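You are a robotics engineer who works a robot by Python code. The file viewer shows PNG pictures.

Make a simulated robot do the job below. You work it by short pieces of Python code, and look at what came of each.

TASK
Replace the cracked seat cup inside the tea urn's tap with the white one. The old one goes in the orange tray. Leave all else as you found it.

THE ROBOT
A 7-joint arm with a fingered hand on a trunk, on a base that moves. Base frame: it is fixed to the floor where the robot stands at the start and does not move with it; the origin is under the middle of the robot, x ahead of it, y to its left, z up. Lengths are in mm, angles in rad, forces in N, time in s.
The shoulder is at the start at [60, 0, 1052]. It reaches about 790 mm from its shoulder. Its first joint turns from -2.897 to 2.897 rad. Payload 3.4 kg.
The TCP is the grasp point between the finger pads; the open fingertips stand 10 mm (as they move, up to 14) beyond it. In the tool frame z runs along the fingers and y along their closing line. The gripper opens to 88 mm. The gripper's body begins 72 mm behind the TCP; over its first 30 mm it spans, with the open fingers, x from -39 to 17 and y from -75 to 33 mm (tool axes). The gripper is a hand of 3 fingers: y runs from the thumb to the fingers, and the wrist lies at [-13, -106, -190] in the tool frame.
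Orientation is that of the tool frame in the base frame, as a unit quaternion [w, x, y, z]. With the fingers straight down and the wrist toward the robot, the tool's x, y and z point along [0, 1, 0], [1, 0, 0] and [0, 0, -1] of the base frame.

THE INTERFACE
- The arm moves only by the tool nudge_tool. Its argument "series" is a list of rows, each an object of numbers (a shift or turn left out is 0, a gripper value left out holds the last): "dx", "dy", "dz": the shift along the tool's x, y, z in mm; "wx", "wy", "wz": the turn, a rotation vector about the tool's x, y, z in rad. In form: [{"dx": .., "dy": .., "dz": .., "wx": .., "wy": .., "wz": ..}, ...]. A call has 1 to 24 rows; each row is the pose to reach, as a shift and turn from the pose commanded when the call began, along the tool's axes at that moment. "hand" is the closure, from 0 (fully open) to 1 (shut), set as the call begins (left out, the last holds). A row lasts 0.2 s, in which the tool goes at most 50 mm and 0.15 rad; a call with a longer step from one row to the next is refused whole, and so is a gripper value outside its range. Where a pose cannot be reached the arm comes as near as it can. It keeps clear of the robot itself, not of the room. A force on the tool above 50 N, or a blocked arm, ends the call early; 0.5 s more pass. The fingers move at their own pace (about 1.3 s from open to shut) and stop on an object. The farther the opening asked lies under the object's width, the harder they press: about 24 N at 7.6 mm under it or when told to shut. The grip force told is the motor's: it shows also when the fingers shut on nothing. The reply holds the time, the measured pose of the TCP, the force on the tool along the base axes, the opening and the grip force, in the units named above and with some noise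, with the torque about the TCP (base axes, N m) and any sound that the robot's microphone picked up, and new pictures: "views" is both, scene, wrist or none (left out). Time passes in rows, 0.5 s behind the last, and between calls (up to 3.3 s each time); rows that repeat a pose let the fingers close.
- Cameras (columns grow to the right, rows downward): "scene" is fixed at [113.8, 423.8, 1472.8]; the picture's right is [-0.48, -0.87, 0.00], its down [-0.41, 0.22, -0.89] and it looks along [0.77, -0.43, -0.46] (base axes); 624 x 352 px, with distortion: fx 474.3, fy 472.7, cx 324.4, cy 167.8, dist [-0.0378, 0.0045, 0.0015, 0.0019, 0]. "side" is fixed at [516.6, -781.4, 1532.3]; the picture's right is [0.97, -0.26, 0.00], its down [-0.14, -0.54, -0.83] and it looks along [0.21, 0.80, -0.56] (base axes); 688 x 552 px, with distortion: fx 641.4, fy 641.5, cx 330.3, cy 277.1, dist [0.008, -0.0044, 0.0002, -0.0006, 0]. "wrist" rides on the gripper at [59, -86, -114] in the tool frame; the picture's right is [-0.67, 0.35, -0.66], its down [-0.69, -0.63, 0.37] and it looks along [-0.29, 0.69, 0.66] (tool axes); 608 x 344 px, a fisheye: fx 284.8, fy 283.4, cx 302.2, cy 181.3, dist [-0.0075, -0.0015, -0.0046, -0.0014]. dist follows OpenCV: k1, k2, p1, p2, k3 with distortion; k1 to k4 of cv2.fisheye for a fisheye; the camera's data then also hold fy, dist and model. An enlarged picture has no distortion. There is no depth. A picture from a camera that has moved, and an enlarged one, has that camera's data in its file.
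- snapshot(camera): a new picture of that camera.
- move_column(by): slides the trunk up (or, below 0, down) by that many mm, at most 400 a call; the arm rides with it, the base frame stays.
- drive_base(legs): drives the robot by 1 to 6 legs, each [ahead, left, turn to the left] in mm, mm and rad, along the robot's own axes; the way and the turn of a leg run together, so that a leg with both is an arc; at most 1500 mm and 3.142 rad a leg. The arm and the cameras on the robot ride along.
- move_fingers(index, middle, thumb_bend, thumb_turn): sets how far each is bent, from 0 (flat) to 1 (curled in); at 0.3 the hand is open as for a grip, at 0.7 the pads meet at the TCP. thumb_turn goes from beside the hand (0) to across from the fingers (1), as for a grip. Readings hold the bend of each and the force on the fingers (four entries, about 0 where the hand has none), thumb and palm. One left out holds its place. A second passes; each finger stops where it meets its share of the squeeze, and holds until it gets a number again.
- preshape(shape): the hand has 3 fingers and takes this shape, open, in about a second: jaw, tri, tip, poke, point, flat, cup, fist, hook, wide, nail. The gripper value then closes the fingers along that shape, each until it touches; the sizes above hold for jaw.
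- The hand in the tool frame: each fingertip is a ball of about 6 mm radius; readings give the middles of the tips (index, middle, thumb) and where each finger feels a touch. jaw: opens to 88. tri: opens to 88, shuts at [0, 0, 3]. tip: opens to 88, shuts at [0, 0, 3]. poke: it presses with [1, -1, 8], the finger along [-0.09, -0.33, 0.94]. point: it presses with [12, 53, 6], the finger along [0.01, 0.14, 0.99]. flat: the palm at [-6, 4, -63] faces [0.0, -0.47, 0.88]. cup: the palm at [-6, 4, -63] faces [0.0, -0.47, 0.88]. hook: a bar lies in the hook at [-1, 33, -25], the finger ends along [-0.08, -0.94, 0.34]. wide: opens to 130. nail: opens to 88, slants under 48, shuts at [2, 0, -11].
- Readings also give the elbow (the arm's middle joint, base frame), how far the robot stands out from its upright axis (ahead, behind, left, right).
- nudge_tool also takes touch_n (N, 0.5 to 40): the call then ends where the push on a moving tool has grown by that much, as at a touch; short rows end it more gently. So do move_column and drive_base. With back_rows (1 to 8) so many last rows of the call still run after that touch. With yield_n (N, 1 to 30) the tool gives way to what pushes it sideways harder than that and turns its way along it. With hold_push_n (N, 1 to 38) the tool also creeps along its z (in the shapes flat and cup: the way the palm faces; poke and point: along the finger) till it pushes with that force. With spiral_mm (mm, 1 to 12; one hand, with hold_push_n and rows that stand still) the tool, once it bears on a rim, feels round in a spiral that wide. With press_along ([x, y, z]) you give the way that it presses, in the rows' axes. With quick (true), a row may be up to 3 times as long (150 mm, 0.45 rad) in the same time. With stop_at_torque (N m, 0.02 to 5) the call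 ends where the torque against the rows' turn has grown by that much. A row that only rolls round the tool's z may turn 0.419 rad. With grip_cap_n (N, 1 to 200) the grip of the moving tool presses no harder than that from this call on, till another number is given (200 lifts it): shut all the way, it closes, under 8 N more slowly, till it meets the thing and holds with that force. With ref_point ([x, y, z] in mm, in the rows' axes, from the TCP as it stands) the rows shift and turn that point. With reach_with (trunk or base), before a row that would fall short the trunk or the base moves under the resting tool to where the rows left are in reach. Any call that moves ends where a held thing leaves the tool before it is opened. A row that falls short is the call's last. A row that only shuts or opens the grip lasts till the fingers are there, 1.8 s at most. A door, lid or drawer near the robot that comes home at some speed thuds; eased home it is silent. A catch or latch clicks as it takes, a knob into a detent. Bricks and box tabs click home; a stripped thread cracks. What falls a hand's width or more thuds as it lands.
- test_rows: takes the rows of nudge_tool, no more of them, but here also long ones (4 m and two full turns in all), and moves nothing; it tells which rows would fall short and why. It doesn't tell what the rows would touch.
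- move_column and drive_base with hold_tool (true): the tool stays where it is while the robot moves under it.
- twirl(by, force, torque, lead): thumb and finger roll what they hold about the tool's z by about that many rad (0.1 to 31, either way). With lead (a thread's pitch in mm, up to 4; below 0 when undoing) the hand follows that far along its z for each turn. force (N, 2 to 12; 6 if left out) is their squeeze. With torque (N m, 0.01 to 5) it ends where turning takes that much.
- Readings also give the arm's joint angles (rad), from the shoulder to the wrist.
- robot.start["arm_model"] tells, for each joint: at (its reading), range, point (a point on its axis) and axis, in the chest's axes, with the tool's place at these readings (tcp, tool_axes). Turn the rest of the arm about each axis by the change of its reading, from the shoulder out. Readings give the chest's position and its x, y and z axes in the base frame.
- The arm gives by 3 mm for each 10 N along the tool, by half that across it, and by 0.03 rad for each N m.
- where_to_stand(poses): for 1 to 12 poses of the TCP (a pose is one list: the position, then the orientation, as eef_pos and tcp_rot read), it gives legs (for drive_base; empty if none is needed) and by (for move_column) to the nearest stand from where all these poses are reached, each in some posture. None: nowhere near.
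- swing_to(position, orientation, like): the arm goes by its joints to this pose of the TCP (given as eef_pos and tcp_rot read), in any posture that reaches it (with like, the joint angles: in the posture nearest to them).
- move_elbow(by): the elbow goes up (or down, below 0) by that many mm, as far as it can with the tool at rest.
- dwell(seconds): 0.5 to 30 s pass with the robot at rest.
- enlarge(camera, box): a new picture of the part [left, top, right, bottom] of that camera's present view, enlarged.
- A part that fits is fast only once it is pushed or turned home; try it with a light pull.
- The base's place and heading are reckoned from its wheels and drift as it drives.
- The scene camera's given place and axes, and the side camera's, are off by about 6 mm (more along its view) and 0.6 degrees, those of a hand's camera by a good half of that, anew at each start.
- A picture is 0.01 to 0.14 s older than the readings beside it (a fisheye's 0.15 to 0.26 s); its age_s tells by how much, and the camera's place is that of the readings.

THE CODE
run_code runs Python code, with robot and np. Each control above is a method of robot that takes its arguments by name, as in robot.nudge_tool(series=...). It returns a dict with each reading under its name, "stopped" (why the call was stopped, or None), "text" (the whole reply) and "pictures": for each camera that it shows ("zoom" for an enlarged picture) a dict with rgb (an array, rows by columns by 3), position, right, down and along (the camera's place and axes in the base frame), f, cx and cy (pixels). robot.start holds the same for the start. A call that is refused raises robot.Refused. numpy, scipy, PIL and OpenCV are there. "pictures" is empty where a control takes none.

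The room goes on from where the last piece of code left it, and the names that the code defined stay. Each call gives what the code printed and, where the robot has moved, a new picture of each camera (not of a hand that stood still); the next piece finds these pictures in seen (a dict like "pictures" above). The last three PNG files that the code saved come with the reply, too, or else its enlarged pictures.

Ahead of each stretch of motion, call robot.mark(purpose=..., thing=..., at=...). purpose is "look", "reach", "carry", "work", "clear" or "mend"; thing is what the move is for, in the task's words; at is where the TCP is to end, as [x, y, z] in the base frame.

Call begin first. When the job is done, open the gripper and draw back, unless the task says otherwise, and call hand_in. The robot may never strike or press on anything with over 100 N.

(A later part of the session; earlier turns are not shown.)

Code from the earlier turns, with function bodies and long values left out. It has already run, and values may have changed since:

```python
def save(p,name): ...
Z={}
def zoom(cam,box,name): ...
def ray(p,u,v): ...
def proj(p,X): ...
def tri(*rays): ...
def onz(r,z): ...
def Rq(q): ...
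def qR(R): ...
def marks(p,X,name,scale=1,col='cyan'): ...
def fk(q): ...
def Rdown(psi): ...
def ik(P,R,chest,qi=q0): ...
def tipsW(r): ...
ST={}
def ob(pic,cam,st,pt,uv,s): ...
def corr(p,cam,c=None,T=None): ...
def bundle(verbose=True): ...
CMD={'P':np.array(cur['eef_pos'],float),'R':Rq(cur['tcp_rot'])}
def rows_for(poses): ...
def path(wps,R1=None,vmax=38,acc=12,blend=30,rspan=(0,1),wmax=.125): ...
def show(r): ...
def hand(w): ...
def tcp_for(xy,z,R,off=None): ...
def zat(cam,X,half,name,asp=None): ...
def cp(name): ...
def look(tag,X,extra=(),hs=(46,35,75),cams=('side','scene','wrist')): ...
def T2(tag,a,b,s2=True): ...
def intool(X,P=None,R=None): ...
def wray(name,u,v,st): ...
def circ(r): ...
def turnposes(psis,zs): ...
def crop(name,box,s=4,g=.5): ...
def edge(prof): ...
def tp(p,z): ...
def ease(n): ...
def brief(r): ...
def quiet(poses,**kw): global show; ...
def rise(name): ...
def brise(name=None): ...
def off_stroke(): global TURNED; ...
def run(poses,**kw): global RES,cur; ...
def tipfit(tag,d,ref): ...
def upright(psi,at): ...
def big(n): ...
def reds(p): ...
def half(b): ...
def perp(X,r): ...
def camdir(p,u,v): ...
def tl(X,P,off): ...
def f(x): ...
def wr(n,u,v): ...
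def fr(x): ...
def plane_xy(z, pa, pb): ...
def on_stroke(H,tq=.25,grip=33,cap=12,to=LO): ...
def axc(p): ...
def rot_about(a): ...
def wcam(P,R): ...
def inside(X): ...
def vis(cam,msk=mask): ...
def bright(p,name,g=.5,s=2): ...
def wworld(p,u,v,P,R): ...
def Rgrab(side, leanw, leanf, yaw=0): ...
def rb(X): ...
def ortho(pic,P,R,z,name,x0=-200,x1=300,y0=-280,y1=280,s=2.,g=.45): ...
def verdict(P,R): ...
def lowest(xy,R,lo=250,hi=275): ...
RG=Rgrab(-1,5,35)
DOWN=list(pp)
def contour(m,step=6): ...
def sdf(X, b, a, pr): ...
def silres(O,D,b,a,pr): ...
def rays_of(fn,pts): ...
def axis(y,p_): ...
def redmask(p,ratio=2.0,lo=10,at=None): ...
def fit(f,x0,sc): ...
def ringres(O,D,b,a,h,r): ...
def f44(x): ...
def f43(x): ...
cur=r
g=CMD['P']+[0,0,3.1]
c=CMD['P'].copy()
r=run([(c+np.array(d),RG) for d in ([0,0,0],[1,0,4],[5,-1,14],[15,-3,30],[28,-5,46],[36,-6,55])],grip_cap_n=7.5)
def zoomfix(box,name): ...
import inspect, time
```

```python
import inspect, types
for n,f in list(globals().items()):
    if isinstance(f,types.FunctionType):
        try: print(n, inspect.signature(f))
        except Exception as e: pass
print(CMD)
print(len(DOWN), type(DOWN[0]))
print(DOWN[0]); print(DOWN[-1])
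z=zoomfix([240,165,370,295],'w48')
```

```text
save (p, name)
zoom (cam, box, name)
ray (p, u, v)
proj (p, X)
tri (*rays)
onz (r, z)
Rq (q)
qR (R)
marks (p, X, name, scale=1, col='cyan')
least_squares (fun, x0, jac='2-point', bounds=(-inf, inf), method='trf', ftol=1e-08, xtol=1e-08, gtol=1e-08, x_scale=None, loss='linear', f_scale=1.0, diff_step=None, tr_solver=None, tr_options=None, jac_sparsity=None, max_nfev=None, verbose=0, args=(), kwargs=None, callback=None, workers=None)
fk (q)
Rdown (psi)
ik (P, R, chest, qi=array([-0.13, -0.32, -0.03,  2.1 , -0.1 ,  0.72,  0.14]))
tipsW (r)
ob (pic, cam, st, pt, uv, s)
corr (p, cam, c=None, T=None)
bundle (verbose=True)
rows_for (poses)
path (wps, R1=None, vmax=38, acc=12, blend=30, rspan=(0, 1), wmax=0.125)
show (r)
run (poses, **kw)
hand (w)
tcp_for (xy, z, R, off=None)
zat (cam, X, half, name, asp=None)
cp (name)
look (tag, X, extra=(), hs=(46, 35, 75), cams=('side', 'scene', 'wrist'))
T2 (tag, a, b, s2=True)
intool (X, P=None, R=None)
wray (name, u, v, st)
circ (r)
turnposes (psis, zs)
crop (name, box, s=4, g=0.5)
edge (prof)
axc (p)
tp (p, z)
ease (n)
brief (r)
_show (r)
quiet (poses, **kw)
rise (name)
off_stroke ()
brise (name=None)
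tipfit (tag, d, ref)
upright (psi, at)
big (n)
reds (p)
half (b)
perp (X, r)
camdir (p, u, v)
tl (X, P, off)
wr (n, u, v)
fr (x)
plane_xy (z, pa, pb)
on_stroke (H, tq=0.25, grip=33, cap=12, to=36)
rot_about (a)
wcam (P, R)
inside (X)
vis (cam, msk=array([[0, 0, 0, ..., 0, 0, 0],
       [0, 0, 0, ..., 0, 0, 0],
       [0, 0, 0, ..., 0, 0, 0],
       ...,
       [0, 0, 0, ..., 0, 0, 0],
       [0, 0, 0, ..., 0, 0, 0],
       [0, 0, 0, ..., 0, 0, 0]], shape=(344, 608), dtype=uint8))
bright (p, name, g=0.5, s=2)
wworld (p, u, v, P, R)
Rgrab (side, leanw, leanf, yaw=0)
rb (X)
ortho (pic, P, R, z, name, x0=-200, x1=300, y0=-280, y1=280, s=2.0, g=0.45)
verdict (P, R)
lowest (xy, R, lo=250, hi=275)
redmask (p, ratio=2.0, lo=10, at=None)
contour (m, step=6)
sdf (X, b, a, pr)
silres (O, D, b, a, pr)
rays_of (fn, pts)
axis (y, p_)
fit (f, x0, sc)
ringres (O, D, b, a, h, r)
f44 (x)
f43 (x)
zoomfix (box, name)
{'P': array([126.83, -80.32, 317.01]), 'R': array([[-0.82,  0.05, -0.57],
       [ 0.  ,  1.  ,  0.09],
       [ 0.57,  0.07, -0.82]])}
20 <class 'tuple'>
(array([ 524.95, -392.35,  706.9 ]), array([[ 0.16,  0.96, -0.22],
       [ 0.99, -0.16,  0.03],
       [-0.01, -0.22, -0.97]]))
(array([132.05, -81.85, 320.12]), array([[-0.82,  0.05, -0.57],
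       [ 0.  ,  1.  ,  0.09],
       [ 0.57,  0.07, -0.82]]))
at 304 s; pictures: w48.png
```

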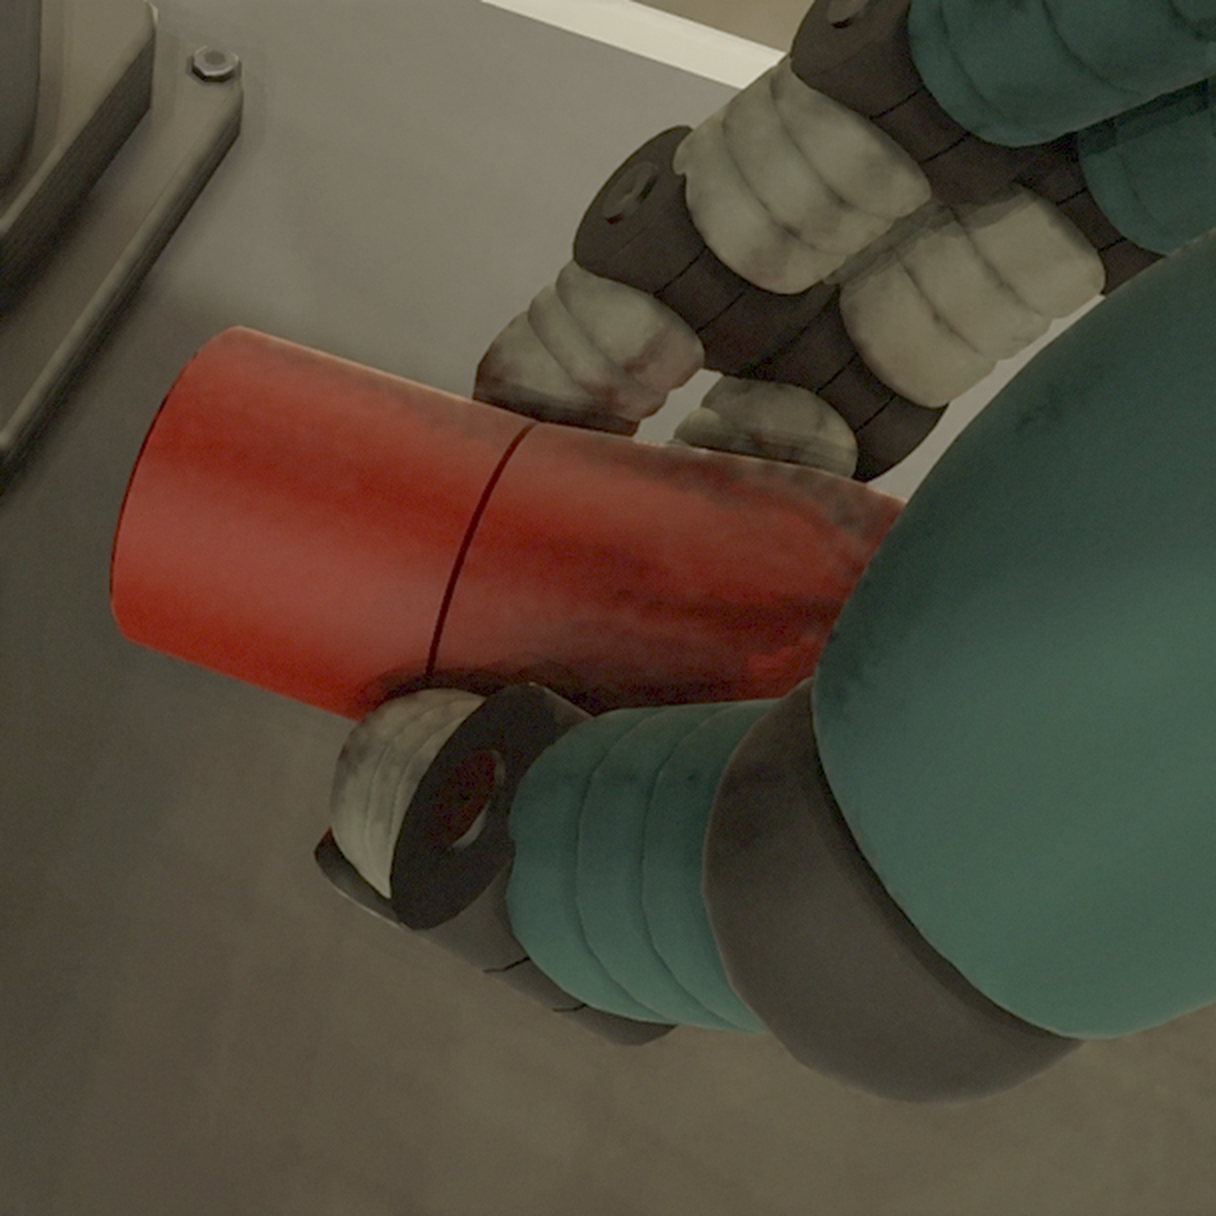

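```python
from scipy.spatial.transform import Rotation as Rot
np.set_printoptions(precision=2,suppress=True,linewidth=160)
a_t=np.array([-0.79,0.03,-0.61]); a_t/=np.linalg.norm(a_t)
sock_t=np.array([0,0,3.])-27*a_t
print(sock_t)
q0=np.array(cur['joint angles'])
chest=np.array([166.2,-99.8,782+270.])
print(fk(q0)[0], fk(q0)[0]+np.array([166.2,-99.8,782]))
print([ (j['range']) for j in robot.start['arm_model']['joints']] if 'joints' in robot.start['arm_model'] else robot.start['arm_model'])
def Rup(yaw,a=None):
    a=a_t if a is None else a
    R0=Rot.from_euler('y',-90,degrees=True).as_matrix()@CMD0R
    v=R0@a
    ax=np.cross(v,[0,0,1.]); s=np.linalg.norm(ax)
    R1=Rot.from_rotvec(ax/s*np.arcsin(s)).as_matrix()@R0
    return Rot.from_euler('z',yaw,degrees=True).as_matrix()@R1
CMD0R=CMD['R'].copy()
for yaw in [-60,-45,-30,-15,0,15,30]:
    R=Rup(yaw)
    P=np.array([693.3,110,1035])-R@sock_t
    for seed in [q0,np.array([0.3,0.3,0,1.8,0,0.5,-1.5]),np.array([0.5,0.8,-0.5,1.8,0,0.5,-1.0])]:
        q,e=ik(P,R,chest,seed)
        print(yaw,P,q,np.round(e,3),'wrist',P+R@np.array([-13,-106,-190.]))
```

```text
[21.36 -0.81 19.49]
[427.7  34.3  36.6] [593.9 -65.5 818.6]
{'at': [-0.12706, -0.31817, -0.03438, 2.10015, -0.09948, 0.71768, 0.14382], 'range': [[-2.86234, 2.86234], [-1.46608, 2.05949], [-2.56563, 2.56563], [0.03491, 2.56563], [-2.86234, 2.86234], [-2.00713, 2.00713], [-3.00197, 3.00197]], 'point': [[60.6, -0.5, -153.2], [60.7, -0.6, 0.3], [36.5, -3.7, 74.5], [12.4, -8.1, 258.4], [116.4, 1.6, 270.9], [321.9, 21.6, 226.5], [364.0, 21.6, 170.5]], 'axis': [[-0.0006, 0.0006, -1.0], [-0.1267, 0.9919, 0.0006], [-0.3097, -0.0402, 0.95], [-0.0942, 0.9955, 0.0114], [0.973, 0.0945, -0.2105], [-0.1147, 0.9897, -0.0857], [0.6013, 0.0005, -0.799]], 'slides': [False, False, False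, False, False, False, False], 'tcp': [427.7, 34.3, 36.6], 'tool_axes': [[-0.0001, 1.0, 0.0005], [1.0, 0.0001, -0.0006], [-0.0006, 0.0005, -1.0]]}
-60 [ 691.93  111.94 1063.83] [ 0.63  2.04 -0.03  2.   -1.7   0.23 -1.54] 43.324 wrist [ 521.3   168.69 1187.  ]
-60 [ 691.93  111.94 1063.83] [ 0.63  2.04 -0.03  2.   -1.7   0.23 -1.54] 43.324 wrist [ 521.3   168.69 1187.  ]
-60 [ 691.93  111.94 1063.83] [ 0.63  2.04 -0.03  2.   -1.7   0.23 -1.54] 43.324 wrist [ 521.3   168.69 1187.  ]
-45 [ 691.47  111.52 1063.83] [ 0.69  2.04 -0.03  2.03 -1.8   0.03 -1.6 ] 18.157 wrist [ 511.97  122.17 1187.  ]
-45 [ 691.47  111.52 1063.83] [ 0.69  2.04 -0.03  2.03 -1.8   0.03 -1.6 ] 18.157 wrist [ 511.97  122.17 1187.  ]
-45 [ 691.47  111.52 1063.83] [-1.28  1.35 -1.69  1.94 -2.16  0.6  -1.69] 0.007 wrist [ 511.97  122.17 1187.  ]
-30 [ 691.14  110.99 1063.83] [ 0.97  2.04  0.16  2.05 -1.96 -0.23 -1.62] 0.021 wrist [ 515.     74.83 1187.  ]
-30 [ 691.14  110.99 1063.83] [ 0.57  2.04 -0.25  2.05 -1.95 -0.25 -1.61] 0.021 wrist [ 515.     74.83 1187.  ]
-30 [ 691.14  110.99 1063.83] [ 0.43  2.04 -0.4   2.05 -1.95 -0.26 -1.61] 0.016 wrist [ 515.     74.83 1187.  ]
-15 [ 690.96  110.4  1063.83] [ 1.06  2.01  0.11  2.08 -1.72 -0.59 -2.05] 0.02 wrist [ 530.18   29.88 1187.  ]
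-15 [ 690.96  110.4  1063.83] [-0.91  1.01 -1.41  2.08 -2.18  0.23 -2.27] 0.006 wrist [ 530.18   29.88 1187.  ]
-15 [ 690.96  110.4  1063.83] [-0.84  1.31 -1.51  2.08 -2.08 -0.03 -2.14] 0.007 wrist [ 530.18   29.88 1187.  ]
0 [ 690.94  109.78 1063.83] [ 1.06  2.04 -0.03  2.04 -1.97 -0.93 -1.99] 2.772 wrist [ 556.47   -9.61 1187.  ]
0 [ 690.94  109.78 1063.83] [-0.83  0.92 -1.41  2.03 -1.77  0.04 -2.88] 0.004 wrist [ 556.47   -9.61 1187.  ]
0 [ 690.94  109.78 1063.83] [-0.8   1.06 -1.47  2.03 -1.62 -0.08 -2.94] 0.004 wrist [ 556.47   -9.61 1187.  ]
15 [ 691.07  109.18 1063.83] [ 1.14  2.04 -0.03  2.02 -2.08 -1.18 -2.06] 23.728 wrist [ 592.09  -40.95 1187.  ]
15 [ 691.07  109.18 1063.83] [-0.85  0.71 -1.36  2.07 -1.88  0.11 -2.98] 37.913 wrist [ 592.09  -40.95 1187.  ]
15 [ 691.07  109.18 1063.83] [-0.85  0.71 -1.36  2.07 -1.88  0.11 -2.98] 37.913 wrist [ 592.09  -40.95 1187.  ]
30 [ 691.36  108.63 1063.83] [ 1.19  2.04 -0.03  2.   -2.18 -1.36 -2.13] 49.68 wrist [ 634.61  -62.   1187.  ]
30 [ 691.36  108.63 1063.83] [-0.77  0.97 -1.54  2.15 -1.88 -0.33 -2.98] 82.086 wrist [ 634.61  -62.   1187.  ]
30 [ 691.36  108.63 1063.83] [-0.77  0.97 -1.54  2.15 -1.88 -0.33 -2.98] 82.086 wrist [ 634.61  -62.   1187.  ]
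at 304 s; pictures: none, as the robot has not moved
```

```python
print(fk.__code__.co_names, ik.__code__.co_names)
q0=np.array(robot.start['arm_model']['at'])
qnow=np.array(cur['joint angles'])
chestUP=np.array([166.2,-99.8,782+270.])
print(fk(qnow)[0]+np.array([166.2,-99.8,782]))
for yaw in [-60,-45,-30,-15,0,15,30]:
    R_=Rup(yaw)
    P_=np.array([693.3,110,1035])-R_@sock_t
    for seed in [qnow,np.array([0.3,0.3,0,1.8,0,0.5,-1.5]),np.array([0.5,0.8,-0.5,1.8,0,0.5,-1.0]),np.array([-0.3,0.0,0.0,1.8,1.0,0.5,-1.0])]:
        q_,e_=ik(P_,R_,chestUP,seed)
        print(yaw,q_,np.round(e_,3),'elbow',fk(q_)[2][3]+chestUP,'wrist',P_+R_@np.array([-13,-106,-190.]))
```

```text
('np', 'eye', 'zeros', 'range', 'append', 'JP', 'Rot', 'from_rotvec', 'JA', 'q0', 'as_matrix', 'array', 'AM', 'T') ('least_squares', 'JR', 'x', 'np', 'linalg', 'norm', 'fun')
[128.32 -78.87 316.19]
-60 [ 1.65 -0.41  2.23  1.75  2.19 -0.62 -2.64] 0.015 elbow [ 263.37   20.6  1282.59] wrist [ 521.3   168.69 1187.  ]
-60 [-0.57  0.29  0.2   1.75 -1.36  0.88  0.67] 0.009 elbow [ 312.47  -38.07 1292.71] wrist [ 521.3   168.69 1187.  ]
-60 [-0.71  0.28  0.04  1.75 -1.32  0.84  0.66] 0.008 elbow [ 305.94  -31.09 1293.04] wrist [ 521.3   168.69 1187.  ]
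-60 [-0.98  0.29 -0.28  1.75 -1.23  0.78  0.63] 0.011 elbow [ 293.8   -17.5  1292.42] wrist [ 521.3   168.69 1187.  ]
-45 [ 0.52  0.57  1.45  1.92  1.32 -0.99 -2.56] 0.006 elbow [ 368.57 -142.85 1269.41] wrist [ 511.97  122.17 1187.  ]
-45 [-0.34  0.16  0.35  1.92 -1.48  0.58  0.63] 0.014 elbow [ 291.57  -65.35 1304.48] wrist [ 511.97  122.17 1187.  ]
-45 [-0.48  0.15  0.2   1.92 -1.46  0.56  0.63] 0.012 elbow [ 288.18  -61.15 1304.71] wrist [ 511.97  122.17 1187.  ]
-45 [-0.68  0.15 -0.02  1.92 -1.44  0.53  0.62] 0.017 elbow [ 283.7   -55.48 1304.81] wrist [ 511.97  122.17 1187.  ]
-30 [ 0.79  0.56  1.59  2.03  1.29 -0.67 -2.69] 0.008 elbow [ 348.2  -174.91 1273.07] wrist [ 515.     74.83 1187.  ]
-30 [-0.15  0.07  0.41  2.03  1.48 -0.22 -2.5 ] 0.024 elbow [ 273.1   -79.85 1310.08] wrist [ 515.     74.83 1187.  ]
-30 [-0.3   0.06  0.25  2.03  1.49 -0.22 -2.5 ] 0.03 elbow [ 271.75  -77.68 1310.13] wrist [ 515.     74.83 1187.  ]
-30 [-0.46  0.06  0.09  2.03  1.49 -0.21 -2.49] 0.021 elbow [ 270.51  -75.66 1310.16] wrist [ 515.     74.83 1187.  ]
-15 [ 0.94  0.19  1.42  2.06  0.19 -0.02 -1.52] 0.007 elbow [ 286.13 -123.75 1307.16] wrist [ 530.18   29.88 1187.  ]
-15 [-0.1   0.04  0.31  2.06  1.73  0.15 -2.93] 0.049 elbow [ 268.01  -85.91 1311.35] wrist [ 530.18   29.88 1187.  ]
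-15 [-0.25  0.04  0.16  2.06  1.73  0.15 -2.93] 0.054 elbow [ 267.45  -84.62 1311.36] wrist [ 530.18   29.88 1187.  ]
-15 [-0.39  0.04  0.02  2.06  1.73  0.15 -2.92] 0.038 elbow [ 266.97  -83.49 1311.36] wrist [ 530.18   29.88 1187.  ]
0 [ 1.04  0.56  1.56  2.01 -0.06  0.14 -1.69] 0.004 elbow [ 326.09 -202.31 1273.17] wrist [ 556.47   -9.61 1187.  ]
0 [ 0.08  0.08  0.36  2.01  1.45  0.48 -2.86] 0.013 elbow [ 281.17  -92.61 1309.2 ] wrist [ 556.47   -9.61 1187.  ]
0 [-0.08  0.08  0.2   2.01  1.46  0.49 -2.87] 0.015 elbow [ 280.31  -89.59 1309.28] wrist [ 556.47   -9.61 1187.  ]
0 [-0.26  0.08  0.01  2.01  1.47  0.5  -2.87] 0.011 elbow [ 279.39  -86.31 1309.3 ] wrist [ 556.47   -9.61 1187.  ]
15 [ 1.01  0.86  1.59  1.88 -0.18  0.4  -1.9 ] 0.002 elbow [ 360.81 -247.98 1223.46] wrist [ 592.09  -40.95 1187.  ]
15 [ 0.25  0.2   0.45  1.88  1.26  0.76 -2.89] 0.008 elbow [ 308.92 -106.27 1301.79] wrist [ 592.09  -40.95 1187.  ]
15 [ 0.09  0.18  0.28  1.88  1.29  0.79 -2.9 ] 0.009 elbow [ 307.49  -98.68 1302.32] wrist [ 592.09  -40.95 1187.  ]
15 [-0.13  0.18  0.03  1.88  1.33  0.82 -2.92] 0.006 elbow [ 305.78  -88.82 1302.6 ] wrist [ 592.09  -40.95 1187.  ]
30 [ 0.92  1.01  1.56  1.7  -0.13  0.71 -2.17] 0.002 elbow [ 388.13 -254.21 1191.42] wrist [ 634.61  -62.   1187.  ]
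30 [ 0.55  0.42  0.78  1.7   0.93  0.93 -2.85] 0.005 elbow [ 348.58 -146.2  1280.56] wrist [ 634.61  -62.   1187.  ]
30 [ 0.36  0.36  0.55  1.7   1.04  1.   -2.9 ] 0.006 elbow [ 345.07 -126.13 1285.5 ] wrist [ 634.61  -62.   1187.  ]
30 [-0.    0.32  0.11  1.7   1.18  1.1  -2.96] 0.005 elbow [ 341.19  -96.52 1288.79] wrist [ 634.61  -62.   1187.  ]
at 304 s; pictures: none, as the robot has not moved
```

```python
def jpath(qs,n):
    qs=np.array(qs); from scipy.interpolate import PchipInterpolator, CubicSpline
    t=np.linspace(0,1,len(qs)); cs=CubicSpline(t,qs,bc_type='natural')
    return [cs(s) for s in np.linspace(0,1,n+1)[1:]]
RU=Rup(-35)
PU=np.array([693.3,110,1040])-RU@sock_t
print(PU,RU)
cands={}
for nm,seed in dict(A=[0.7,0.56,1.55,2.0,1.3,-0.78,-2.65],B=[0.7,0.56,1.55,2.0,-1.84,0.78,0.49],C=[-0.2,0.15,0.45,1.95,-1.5,0.4,0.63],D=[0.3,0.2,0.9,2.0,1.4,-0.5,-2.55]).items():
    q_,e_=ik(PU,RU,chestUP,np.array(seed)); cands[nm]=q_
    print(nm,q_,e_)
    for qq in jpath([qnow,q_],10):
        p_,R_,pts=fk(qq)
        print('   ',p_+chestUP,'wr',pts[5]+chestUP,'el',pts[3]+chestUP,'axis',R_@a_t,'q6 %.2f'%qq[5])
```

```text
[ 691.24  111.18 1068.83] [[-0.51  0.51  0.69]
 [ 0.34  0.86 -0.39]
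 [-0.79  0.03 -0.61]]
A [ 0.72  0.56  1.57  1.99  1.32 -0.78 -2.66] 0.00010306036568197954
    [ 239.2  -108.99  561.51] wr [ 309.57 -214.39  738.59] el [ 335.17 -338.11 1024.47] axis [ 0.96 -0.08  0.26] q6 0.17
    [ 353.36 -135.24  564.16] wr [ 377.47 -219.7   763.42] el [ 352.09 -331.33 1054.25] axis [ 0.88 -0.1   0.47] q6 0.07
    [ 463.34 -151.66  593.17] wr [ 441.63 -214.39  800.56] el [ 366.62 -320.45 1084.84] axis [ 0.76 -0.09  0.64] q6 -0.04
    [ 561.96 -154.07  644.65] wr [ 498.23 -197.29  848.33] el [ 378.04 -305.68 1115.72] axis [ 0.62 -0.07  0.78] q6 -0.14
    [ 643.16 -140.4   712.68] wr [ 543.51 -168.2   904.29] el [ 385.67 -287.37 1146.31] axis [ 0.47 -0.05  0.88] q6 -0.25
    [ 702.48 -110.73  790.33] wr [ 574.13 -128.06  965.38] el [ 388.95 -266.06 1175.99] axis [ 0.33 -0.03  0.94] q6 -0.36
    [737.25 -66.94 870.58] wr [ 587.44  -78.86 1028.16] el [ 387.49 -242.41 1204.13] axis [ 0.21 -0.02  0.98] q6 -0.46
    [746.47 -12.34 947.06] wr [ 581.76  -23.52 1089.06] el [ 381.03 -217.2  1230.08] axis [ 0.11 -0.02  0.99] q6 -0.57
    [ 730.58   48.72 1014.49] wr [ 556.56   34.31 1144.59] el [ 369.55 -191.3  1253.28] axis [ 0.04 -0.01  1.  ] q6 -0.67
    [ 691.24  111.18 1068.83] wr [ 512.6    90.57 1191.63] el [ 353.22 -165.62 1273.2 ] axis [-0.  0.  1.] q6 -0.78
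B [ 0.72  0.56  1.57  1.99 -1.83  0.78  0.48] 9.468626457116467e-05
    [ 206.35 -107.49  579.42] wr [ 309.57 -214.38  738.6 ] el [ 335.18 -338.11 1024.47] axis [ 0.99 -0.01  0.12] q6 0.33
    [ 286.54 -131.48  586.3 ] wr [ 377.47 -219.67  763.42] el [ 352.1  -331.32 1054.25] axis [0.98 0.02 0.2 ] q6 0.38
    [ 367.55 -148.05  606.82] wr [ 441.62 -214.35  800.56] el [ 366.65 -320.44 1084.83] axis [0.96 0.05 0.29] q6 0.43
    [ 447.48 -154.43  640.93] wr [ 498.21 -197.23  848.32] el [ 378.07 -305.66 1115.71] axis [0.92 0.09 0.39] q6 0.48
    [ 523.59 -148.04  688.35] wr [ 543.48 -168.13  904.27] el [ 385.7  -287.35 1146.3 ] axis [0.86 0.13 0.5 ] q6 0.53
    [ 592.16 -126.74  748.34] wr [ 574.09 -127.98  965.35] el [ 389.   -266.03 1175.98] axis [0.76 0.16 0.63] q6 0.58
    [648.52 -89.27 819.38] wr [ 587.4   -78.77 1028.12] el [ 387.53 -242.37 1204.11] axis [0.62 0.17 0.76] q6 0.63
    [687.36 -35.66 898.99] wr [ 581.71  -23.43 1089.01] el [ 381.08 -217.16 1230.07] axis [0.44 0.16 0.88] q6 0.68
    [703.24  32.39 983.64] wr [ 556.52   34.4  1144.53] el [ 369.6  -191.26 1253.26] axis [0.23 0.11 0.97] q6 0.73
    [ 691.24  111.18 1068.83] wr [ 512.55   90.64 1191.57] el [ 353.26 -165.58 1273.18] axis [-0.  0.  1.] q6 0.78
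C [-0.17  0.08  0.43  1.99 -1.54  0.34  0.57] 0.0002586099797943739
    [ 177.59 -154.8   580.13] wr [ 294.99 -236.89  744.13] el [ 353.08 -330.26 1036.7 ] axis [1.   0.04 0.06] q6 0.29
    [ 246.21 -215.54  587.72] wr [ 356.16 -257.02  771.05] el [ 384.38 -309.07 1077.94] axis [0.99 0.09 0.1 ] q6 0.29
    [ 329.16 -255.37  609.05] wr [ 419.88 -258.65  806.99] el [ 407.67 -279.08 1118.63] axis [0.97 0.14 0.18] q6 0.30
    [ 419.77 -270.2   643.81] wr [ 480.34 -241.16  850.95] el [ 420.73 -242.93 1157.76] axis [0.94 0.19 0.29] q6 0.31
    [ 510.24 -258.04  691.29] wr [ 531.7  -205.76  901.59] el [ 422.2  -203.8  1194.32] axis [0.87 0.24 0.44] q6 0.31
    [ 592.26 -219.25  750.43] wr [ 568.67 -155.41  957.28] el [ 411.71 -165.16 1227.39] axis [0.76 0.27 0.6 ] q6 0.32
    [ 657.71 -156.68  819.78] wr [ 587.    -94.67 1016.18] el [ 389.9  -130.42 1256.1 ] axis [0.6  0.29 0.75] q6 0.33
    [699.39 -75.59 897.52] wr [ 583.99  -29.19 1076.26] el [ 358.39 -102.67 1279.7 ] axis [0.4  0.25 0.88] q6 0.33
    [711.69  16.69 981.42] wr [ 558.81   34.69 1135.42] el [ 319.61  -84.39 1297.56] axis [0.19 0.16 0.97] q6 0.34
    [ 691.24  111.18 1068.83] wr [ 512.55   90.64 1191.57] el [ 276.64  -77.27 1309.2 ] axis [-0.  0.  1.] q6 0.34
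D [ 0.31  0.13  0.94  1.99  1.56 -0.4  -2.57] 0.001042361172120587
    [ 216.83 -134.85  568.29] wr [ 302.37 -231.68  743.57] el [ 343.4  -335.25 1035.6 ] axis [ 0.98 -0.05  0.19] q6 0.21
    [ 314.93 -180.37  572.  ] wr [ 366.82 -249.3   771.93] el [ 366.62 -321.58 1076.01] axis [ 0.93 -0.06  0.35] q6 0.14
    [ 416.68 -209.18  597.83] wr [ 430.73 -251.16  811.04] el [ 384.51 -300.6  1116.18] axis [ 0.86 -0.03  0.51] q6 0.08
    [ 514.82 -216.96  643.9 ] wr [ 489.41 -236.24  859.3 ] el [ 395.54 -273.61 1155.08] axis [0.75 0.   0.66] q6 0.01
    [ 601.77 -201.97  706.3 ] wr [ 538.06 -204.99  914.5 ] el [ 398.52 -242.25 1191.69] axis [0.62 0.04 0.78] q6 -0.06
    [ 670.67 -165.16  779.77] wr [ 572.27 -159.27  973.93] el [ 392.73 -208.45 1225.01] axis [0.48 0.06 0.87] q6 -0.13
    [ 716.23 -109.89  858.4 ] wr [ 588.45 -102.29 1034.55] el [ 377.97 -174.29 1254.1 ] axis [0.34 0.07 0.94] q6 -0.20
    [735.19 -41.26 936.24] wr [ 584.21  -38.32 1093.13] el [ 354.54 -141.89 1278.11] axis [0.2  0.06 0.98] q6 -0.26
    [ 726.5    34.59 1007.91] wr [ 558.66   27.69 1146.48] el [ 323.34 -113.24 1296.31] axis [0.09 0.04 1.  ] q6 -0.33
    [ 691.24  111.18 1068.83] wr [ 512.6    90.57 1191.63] el [ 285.72  -90.11 1308.12] axis [-0. -0.  1.] q6 -0.40
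at 304 s; pictures: none, as the robot has not moved
```

```python
def edge_x(y): return 573+(220-y)*(87/655.)
def build(qT,Pm1,Pm2,n=24):
    qs=[qnow]
    for s,Pm in [(1/3,Pm1),(2/3,Pm2)]:
        qm=qnow+(qT-qnow)*s
        Rm=fk(qm)[1]
        q_,e_=ik(np.array(Pm),Rm,chestUP,qm); qs.append(q_); print(' mid',q_,e_)
    qs.append(qT)
    dense=jpath(qs,400); dense=[qnow]+dense
    PR_=[fk(q_) for q_ in dense]
    d=[0]
    for i in range(1,len(dense)):
        dp=np.linalg.norm(PR_[i][0]-PR_[i-1][0]); da=np.linalg.norm(Rot.from_matrix(PR_[i][1].T@PR_[i-1][1]).as_rotvec())
        d.append(d[-1]+max(dp,da*330))
    d=np.array(d); print(' length',d[-1])
    return dense,PR_,d
PU1=PU+np.array([-4,-3,12.])
qA,_=ik(PU1,RU,chestUP,cands['A'])
dense,PR_,dd=build(qA,[440,-170,700],[555,-70,985])
for s in np.linspace(0,dd[-1],25):
    i=np.searchsorted(dd,s-1e-9); p_,R_,pts=PR_[i]; p_=p_+chestUP
    print(p_,'gap to edge %.0f'%(edge_x(p_[1])-p_[0]),'wr',pts[5]+chestUP,dense[i],R_@a_t)
```

```text
mid [ 1.35  0.92  0.59  2.46  0.15 -0.01 -2.34] 0.0011157981886173824
 mid [ 0.48 -0.46  0.51  2.55  1.03  0.38 -2.01] 22.818839446199473
 length 1040.065992133372
[128.32 -78.87 586.19] gap to edge 484 wr [ 241.56 -200.52  726.88] [ 1.2   1.66 -0.07  2.12 -0.41  0.28 -2.12] [ 1.   -0.02  0.05]
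[171.36 -68.83 581.63] gap to edge 440 wr [ 261.15 -195.62  734.19] [ 1.25  1.62  0.01  2.15 -0.37  0.23 -2.15] [ 0.98 -0.08  0.16]
[214.19 -63.86 581.02] gap to edge 397 wr [ 280.37 -192.89  743.46] [ 1.29  1.59  0.08  2.18 -0.34  0.18 -2.19] [ 0.96 -0.14  0.26]
[259.08 -64.13 584.64] gap to edge 352 wr [ 300.38 -192.38  755.71] [ 1.33  1.55  0.16  2.22 -0.3   0.14 -2.23] [ 0.91 -0.18  0.36]
[300.51 -69.74 592.22] gap to edge 311 wr [ 318.87 -194.21  769.95] [ 1.36  1.5   0.24  2.25 -0.25  0.09 -2.26] [ 0.87 -0.22  0.45]
[339.98 -80.64 604.07] gap to edge 273 wr [ 336.75 -198.28  787.28] [ 1.4   1.45  0.32  2.28 -0.21  0.05 -2.29] [ 0.81 -0.24  0.53]
[377.23 -97.37 621.06] gap to edge 238 wr [ 354.3  -204.69  809.14] [ 1.42  1.38  0.4   2.32 -0.15  0.01 -2.32] [ 0.76 -0.24  0.61]
[ 408.03 -118.78  642.7 ] gap to edge 210 wr [ 370.37 -212.67  835.53] [ 1.43  1.28  0.48  2.37 -0.07 -0.03 -2.35] [ 0.71 -0.22  0.67]
[ 429.77 -143.92  669.23] gap to edge 192 wr [ 385.19 -220.93  867.97] [ 1.42  1.13  0.55  2.41  0.02 -0.04 -2.36] [ 0.69 -0.17  0.71]
[ 440.16 -170.74  700.97] gap to edge 185 wr [ 399.49 -226.64  907.46] [ 1.35  0.92  0.59  2.47  0.15 -0.01 -2.34] [ 0.7  -0.1   0.71]
[ 445.68 -193.1   737.02] gap to edge 182 wr [ 413.52 -225.71  949.9 ] [ 1.23  0.66  0.58  2.51  0.3   0.05 -2.29] [ 0.73 -0.04  0.68]
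[ 458.33 -204.75  778.22] gap to edge 171 wr [ 427.02 -215.84  993.43] [ 1.1   0.41  0.56  2.54  0.43  0.14 -2.23] [ 0.74 -0.01  0.68]
[ 476.18 -202.95  816.41] gap to edge 153 wr [ 436.41 -200.32 1030.48] [ 0.97  0.2   0.53  2.56  0.55  0.21 -2.17] [0.71 0.   0.71]
[ 495.81 -191.26  852.1 ] gap to edge 132 wr [ 441.83 -181.6  1062.84] [ 0.86  0.03  0.5   2.58  0.65  0.27 -2.12] [0.66 0.   0.75]
[ 515.   -172.21  885.85] gap to edge 110 wr [ 443.74 -161.08 1091.31] [ 0.76 -0.12  0.48  2.58  0.74  0.32 -2.08] [ 0.59 -0.    0.8 ]
[ 532.95 -146.93  918.93] gap to edge 89 wr [ 442.77 -138.97 1116.98] [ 0.67 -0.25  0.47  2.58  0.83  0.36 -2.05] [ 0.52 -0.01  0.86]
[ 547.26 -120.21  947.68] gap to edge 71 wr [ 440.19 -118.24 1137.29] [ 0.59 -0.35  0.47  2.58  0.9   0.39 -2.03] [ 0.44 -0.02  0.9 ]
[560.18 -90.22 975.29] gap to edge 54 wr [ 437.13  -96.16 1154.84] [ 0.52 -0.42  0.48  2.56  0.98  0.39 -2.01] [ 0.36 -0.03  0.93]
[ 573.21  -57.38 1000.14] gap to edge 37 wr [ 435.77  -71.42 1168.46] [ 0.47 -0.47  0.52  2.53  1.06  0.37 -2.02] [ 0.28 -0.03  0.96]
[ 590.11  -20.52 1018.49] gap to edge 15 wr [ 440.17  -40.48 1175.13] [ 0.43 -0.46  0.61  2.49  1.14  0.29 -2.06] [0.2  0.   0.98]
[ 610.73   16.57 1023.48] gap to edge -11 wr [ 451.94   -5.61 1170.82] [ 0.44 -0.37  0.75  2.41  1.21  0.16 -2.13] [0.14 0.06 0.99]
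[ 632.27   54.76 1018.54] gap to edge -37 wr [ 467.29   31.25 1158.7 ] [ 0.49 -0.21  0.94  2.32  1.26 -0.03 -2.25] [0.08 0.11 0.99]
[ 651.75   92.79 1017.69] gap to edge -62 wr [ 481.47   66.8  1150.91] [ 0.57  0.03  1.16  2.21  1.3  -0.27 -2.39] [0.03 0.13 0.99]
[ 671.49  117.2  1042.79] gap to edge -85 wr [ 495.53   91.16 1168.39] [ 0.69  0.32  1.43  2.08  1.34 -0.57 -2.57] [0.   0.08 1.  ]
[ 687.24  108.18 1080.83] gap to edge -99 wr [ 508.6    87.57 1203.63] [ 0.78  0.55  1.63  1.99  1.36 -0.78 -2.7 ] [-0.  0.  1.]
at 304 s; pictures: none, as the robot has not moved
```

```python
from scipy.interpolate import CubicSpline
from scipy.spatial.transform import Slerp
print([np.round(p_[0]+[0,0,270]) for p_ in DOWN[::-1]])
P0u=CMD['P']+np.array([0,0,270.])
PU1=PU+np.array([-3,-3,6.])
wps=np.array([P0u,[300,-165,600],[455,-255,720],[540,-265,900],[600,-150,1040],[660,20,1088],PU1])
seg=np.r_[0,np.cumsum(np.linalg.norm(np.diff(wps,axis=0),axis=1))]
cs=CubicSpline(seg,wps,bc_type='natural')
ss=np.linspace(0,seg[-1],600); pp=cs(ss); LL=np.r_[0,np.cumsum(np.linalg.norm(np.diff(pp,axis=0),axis=1))]
print('len',LL[-1])
# speed profile: 30 rows
vv=np.array([12,24,36]+[44]*19+[38,30,22,14,7],float); vv*=LL[-1]/vv.sum(); print(len(vv),vv.max())
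Ls=np.cumsum(vv)
Rp=Rup(0)
def Rof(s):
    sp=np.clip(s/0.8,0,1); sp=sp*sp*(3-2*sp)*0.4+0.6*sp
    R_=Slerp([0,1],Rot.from_matrix([CMD['R'],Rp]))([sp]).as_matrix()[0]
    sy=np.clip((s-0.45)/0.52,0,1); sy=sy*sy*(3-2*sy)
    return Rot.from_euler('z',-35*sy,degrees=True).as_matrix()@R_
UP=[(np.array([np.interp(l,LL,pp[:,k]) for k in range(3)]),Rof(l/LL[-1])) for l in Ls]
q_=qnow.copy()
for P_,R_ in UP:
    q_,e_=ik(P_,R_,chestUP,q_); pts=fk(q_)[2]
    print(P_,'gap %.0f'%(edge_x(P_[1])-P_[0]),q_,'%.1f'%e_,'wr',pts[5]+chestUP)
rows=rows_for([(P_-[0,0,270],R_) for P_,R_ in UP])
print(robot.test_rows(series=rows[:24])['text'])
print(robot.test_rows(series=rows[1::2]+[rows[-1]])['text'])
```

```text
[array([132., -82., 590.]), array([ 140., -101.,  591.]), array([ 150., -124.,  592.]), array([ 162., -150.,  594.]), array([ 177., -178.,  599.]), array([ 195., -208.,  607.]), array([ 215., -238.,  617.]), array([ 239., -268.,  632.]), array([ 264., -296.,  650.]), array([ 291., -322.,  671.]), array([ 320., -344.,  697.]), array([ 349., -364.,  725.]), array([ 378., -379.,  756.]), array([ 406., -391.,  788.]), array([ 432., -399.,  822.]), array([ 457., -403.,  857.]), array([ 478., -403.,  890.]), array([ 497., -401.,  922.]), array([ 513., -397.,  951.]), array([ 525., -392.,  977.])]
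len 1093.02678155045
27 47.19644591581924
[138.5  -85.74 586.61] gap 475 [ 1.21  1.63 -0.05  2.12 -0.41  0.31 -2.12] 0.0 wr [ 250.12 -207.78  728.26]
[161.83 -96.6  585.96] gap 453 [ 1.21  1.59 -0.01  2.11 -0.4   0.36 -2.12] 0.0 wr [ 269.2  -218.55  730.93]
[ 196.76 -113.05  585.78] gap 420 [ 1.22  1.53  0.06  2.08 -0.38  0.42 -2.14] 0.0 wr [ 296.77 -234.85  736.05]
[ 239.18 -133.6   588.08] gap 381 [ 1.24  1.47  0.14  2.04 -0.36  0.5  -2.16] 0.0 wr [ 328.62 -255.19  745.03]
[ 280.8  -154.76  594.78] gap 342 [ 1.26  1.42  0.22  2.01 -0.35  0.57 -2.19] 0.0 wr [ 358.   -276.13  758.27]
[ 320.69 -176.45  607.51] gap 305 [ 1.3   1.36  0.3   1.98 -0.33  0.63 -2.23] 0.0 wr [ 384.09 -297.58  776.99]
[ 358.05 -198.02  626.56] gap 270 [ 1.34  1.29  0.38  1.96 -0.3   0.69 -2.28] 0.0 wr [ 406.28 -318.91  801.13]
[ 392.55 -218.58  651.29] gap 239 [ 1.39  1.23  0.47  1.94 -0.27  0.75 -2.32] 0.0 wr [ 424.49 -339.23  829.72]
[ 423.92 -237.28  681.12] gap 210 [ 1.45  1.17  0.56  1.93 -0.24  0.81 -2.37] 0.0 wr [ 438.74 -357.7   861.94]
[ 451.88 -253.29  715.56] gap 184 [ 1.51  1.1   0.66  1.93 -0.2   0.86 -2.42] 0.0 wr [ 449.08 -373.5   897.11]
[ 476.18 -265.74  754.01] gap 161 [ 1.58  1.04  0.76  1.93 -0.15  0.91 -2.47] 0.0 wr [ 455.65 -385.74  934.55]
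[ 497.36 -273.54  795.42] gap 141 [ 1.66  0.98  0.87  1.94 -0.09  0.95 -2.51] 0.0 wr [ 459.29 -393.35  973.22]
[ 516.17 -275.42  838.62] gap 123 [ 1.74  0.91  0.99  1.96 -0.02  0.96 -2.54] 0.0 wr [ 459.25 -394.14 1012.06]
[ 533.27 -269.88  882.19] gap 105 [ 1.84  0.85  1.13  2.01  0.06  0.94 -2.55] 0.0 wr [ 456.13 -385.42 1049.87]
[ 549.12 -255.48  924.16] gap 87 [ 1.96  0.79  1.29  2.09  0.15  0.89 -2.54] 0.0 wr [ 451.4  -365.12 1084.93]
[ 564.01 -232.8   962.7 ] gap 69 [ 2.1   0.75  1.49  2.19  0.24  0.78 -2.5 ] 0.0 wr [ 446.39 -333.55 1115.76]
[ 578.29 -203.68  996.93] gap 51 [ 2.22  0.73  1.72  2.29  0.31  0.65 -2.43] 0.0 wr [ 442.41 -292.81 1141.87]
[ 592.39 -169.68 1026.4 ] gap 32 [ 2.3   0.72  1.94  2.37  0.37  0.48 -2.34] 0.0 wr [ 440.7  -245.11 1163.2 ]
[ 606.82 -131.93 1050.71] gap 13 [ 2.35  0.67  2.16  2.43  0.43  0.3  -2.22] 0.0 wr [ 442.26 -192.59 1179.77]
[ 621.73  -91.27 1069.39] gap -7 [ 2.4   0.57  2.39  2.44  0.5   0.14 -2.08] 0.0 wr [ 447.98 -137.61 1192.2 ]
[ 636.88  -48.42 1081.95] gap -28 [ 2.36  0.46  2.55  2.38 -0.61  0.08 -0.76] 0.1 wr [ 460.67  -84.17 1204.77]
[ 651.99   -4.14 1087.82] gap -49 [ 2.18  0.35  2.55  2.29 -1.39  0.2   0.16] 0.0 wr [ 474.23  -31.44 1210.59]
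[ 664.75   34.53 1087.08] gap -67 [ 2.08  0.22  2.55  2.2  -1.47  0.26  0.36] 0.0 wr [ 486.3    12.02 1209.83]
[ 674.52   64.93 1083.14] gap -81 [ 2.03  0.1   2.55  2.12 -1.47  0.28  0.44] 0.0 wr [ 495.86   44.22 1205.88]
[ 681.57   87.09 1079.1 ] gap -91 [ 2.    0.02  2.55  2.06 -1.45  0.29  0.48] 0.0 wr [ 502.88   66.55 1201.84]
[ 686.02  101.15 1076.27] gap -97 [ 1.98 -0.04  2.55  2.02 -1.43  0.29  0.5 ] 0.0 wr [ 507.33   80.61 1199.02]
[ 688.24  108.18 1074.83] gap -100 [ 1.97 -0.06  2.55  2.   -1.42  0.29  0.5 ] 0.0 wr [ 509.55   87.64 1197.57]
every row is in reach
fingertips at the last pose, as now bent (base frame): [[682.0, 79.0, 808.0], [690.0, 76.0, 819.0], [668.0, 52.0, 810.0]]
every row is in reach
fingertips at the last pose, as now bent (base frame): [[696.0, 123.0, 800.0], [704.0, 119.0, 811.0], [681.0, 95.0, 802.0]]
at 304 s; pictures: scene, wrist, side
```

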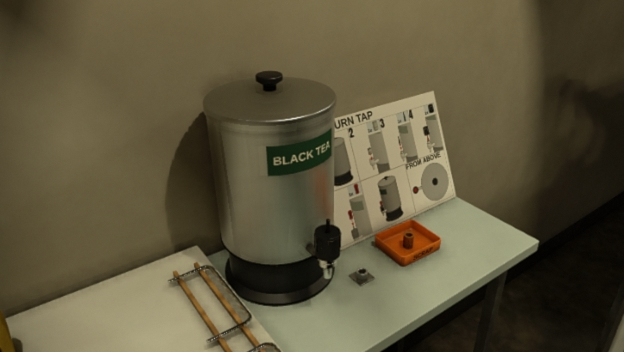

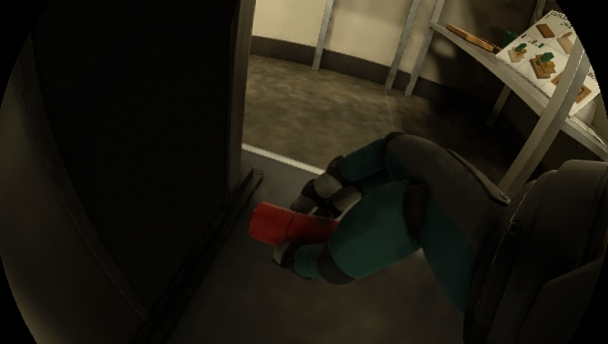

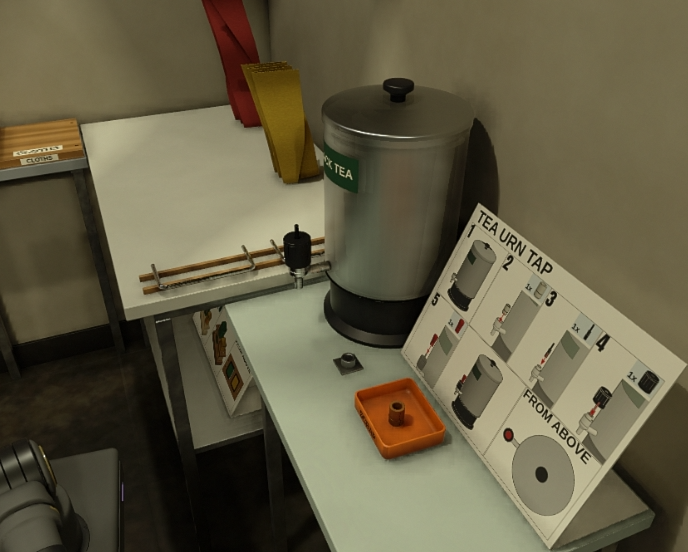

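```python
robot.mark(purpose='carry',thing='red tap handle',at=[691,111,1050])
ch0=np.array(cur['chest position'])
r=robot.move_column(by=270)
cur=r; print(r['stopped'],r['eef_pos'],r['grip_width'],r['finger forces'],r['chest position'])
CMD['P']=CMD['P']+np.array([0,0,270.])
ok=r['stopped'] is None and r['grip_width']>18 and abs(r['eef_pos'][2]-CMD['P'][2])<5
if ok:
    vv=np.array([14,28,40]+[48]*18+[40,26,12],float); Ls=np.cumsum(vv)
    UP=[(np.array([np.interp(l,LL,pp[:,k]) for k in range(3)]),Rof(l/LL[-1])) for l in Ls]
    t=robot.test_rows(series=rows_for(UP))['text']; print(t)
    if t.startswith('every row'):
        r=run(UP)
        print(r['text'])
```

```text
None [127.8, -78.4, 583.9] 18.5 [2.9, 1.5, 0.0, 0.0, 4.5, 0.0] [166.9, -98.7, 1051.3]
every row is in reach
fingertips at the last pose, as now bent (base frame): [[675.0, 58.0, 1081.0], [683.0, 54.0, 1091.0], [661.0, 31.0, 1084.0]]
t 315.6 pos [668.7, 44.6, 1087.1] cmd [ 667.59   43.32 1086.19] yaw 59.3 zax [ 69.1 -38.4 -61.2] F [0.2, -0.4, 0.0] T [0.04, 0.01, 0.0] w 16.8 gf 5.3 stop None
    finger forces: [2.9, 2.2, 0.0, 0.0, 5.0, 0.0]
    fingertips: [[5.2, 13.8, 3.2], [-9.3, 15.3, 3.3], [0.4, -15.1, 1.1]]
    touch: [[3.7, 10.1, 4.0], [-7.8, 11.0, 1.2], [0.0, -12.5, 2.4]]
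    joints allow a turn about the tool's z of: [0.0, 0.0]
time: 315.6
eef_pos: [668.7, 44.6, 1087.1]
tcp_rot: [0.429, 0.245, 0.864, -0.101]
contact_force: [0.2, -0.4, 0.0]
wrist_torque: [0.04, 0.01, 0.0]
grip_width: 16.8
gripper_force: 5.3
shape: wide
bend: [0.62, 0.62, 0.62, 1.0]
finger forces: [2.9, 2.2, 0.0, 0.0, 5.0, 0.0]
fingertips: [[5.2, 13.8, 3.2], [-9.3, 15.3, 3.3], [0.4, -15.1, 1.1]]
touch: [[3.7, 10.1, 4.0], [-7.8, 11.0, 1.2], [0.0, -12.5, 2.4]]
joint angles: [2.028, 0.188, 2.508, 2.175, -1.484, 0.272, 0.391]
elbow: [236.7, -129.8, 1312.0]
joints allow a turn about the tool's z of: [0.0, 0.0]
trunk travel left (down, up): [-525.0, 65.0]
robot x, y, heading: [166.1, -99.6, 0.009]
stands out: [527.0, 260.0, 260.0, 260.0]
chest position: [166.0, -100.0, 1051.6]
chest axes: [[1.0, 0.0014, 0.0005], [-0.0014, 1.0, -0.0006], [-0.0005, 0.0006, 1.0]]
at 316 s; pictures: scene, wrist, side
```

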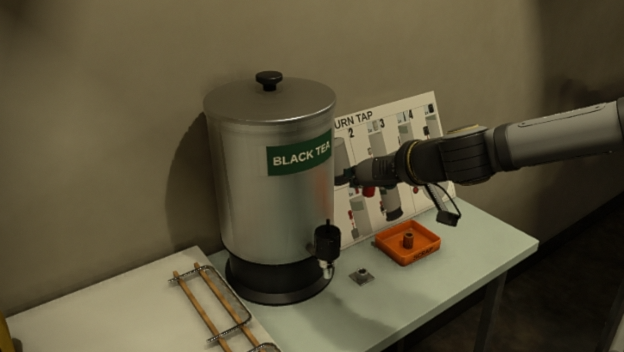

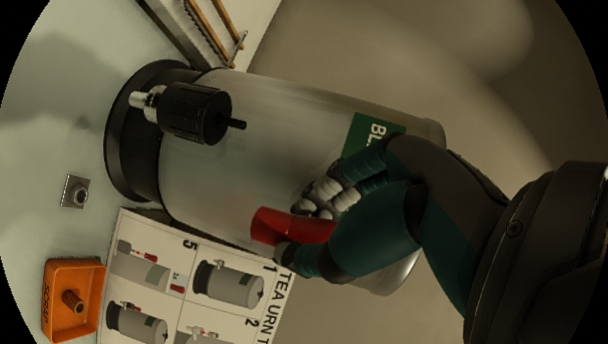

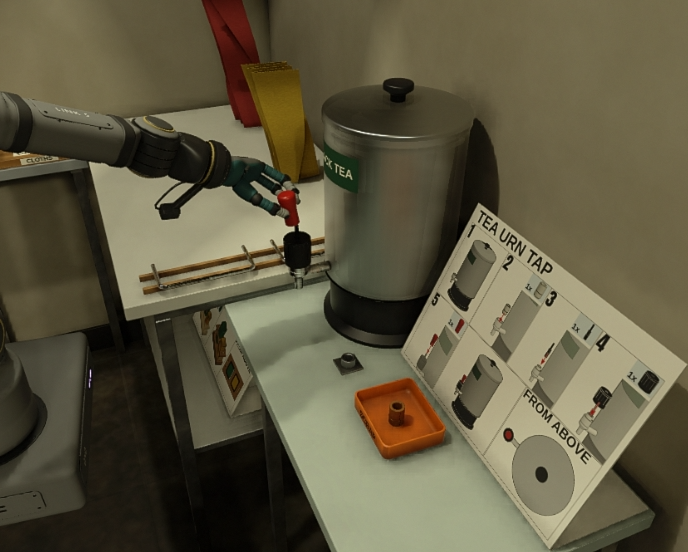

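```python
ST['49']=cur if isinstance(ST,dict) else None
z=zoomfix([240,165,370,295],'w49')
Xh=np.array(cur['eef_pos'])+np.array([0,0,-3.])
zat('side',Xh,45,'sd49'); zat('scene',Xh+[0,0,-10],45,'sc49'); big('sc49')
```

```text
at 316 s; pictures: w49.png, sd49.png, sc49.png
```

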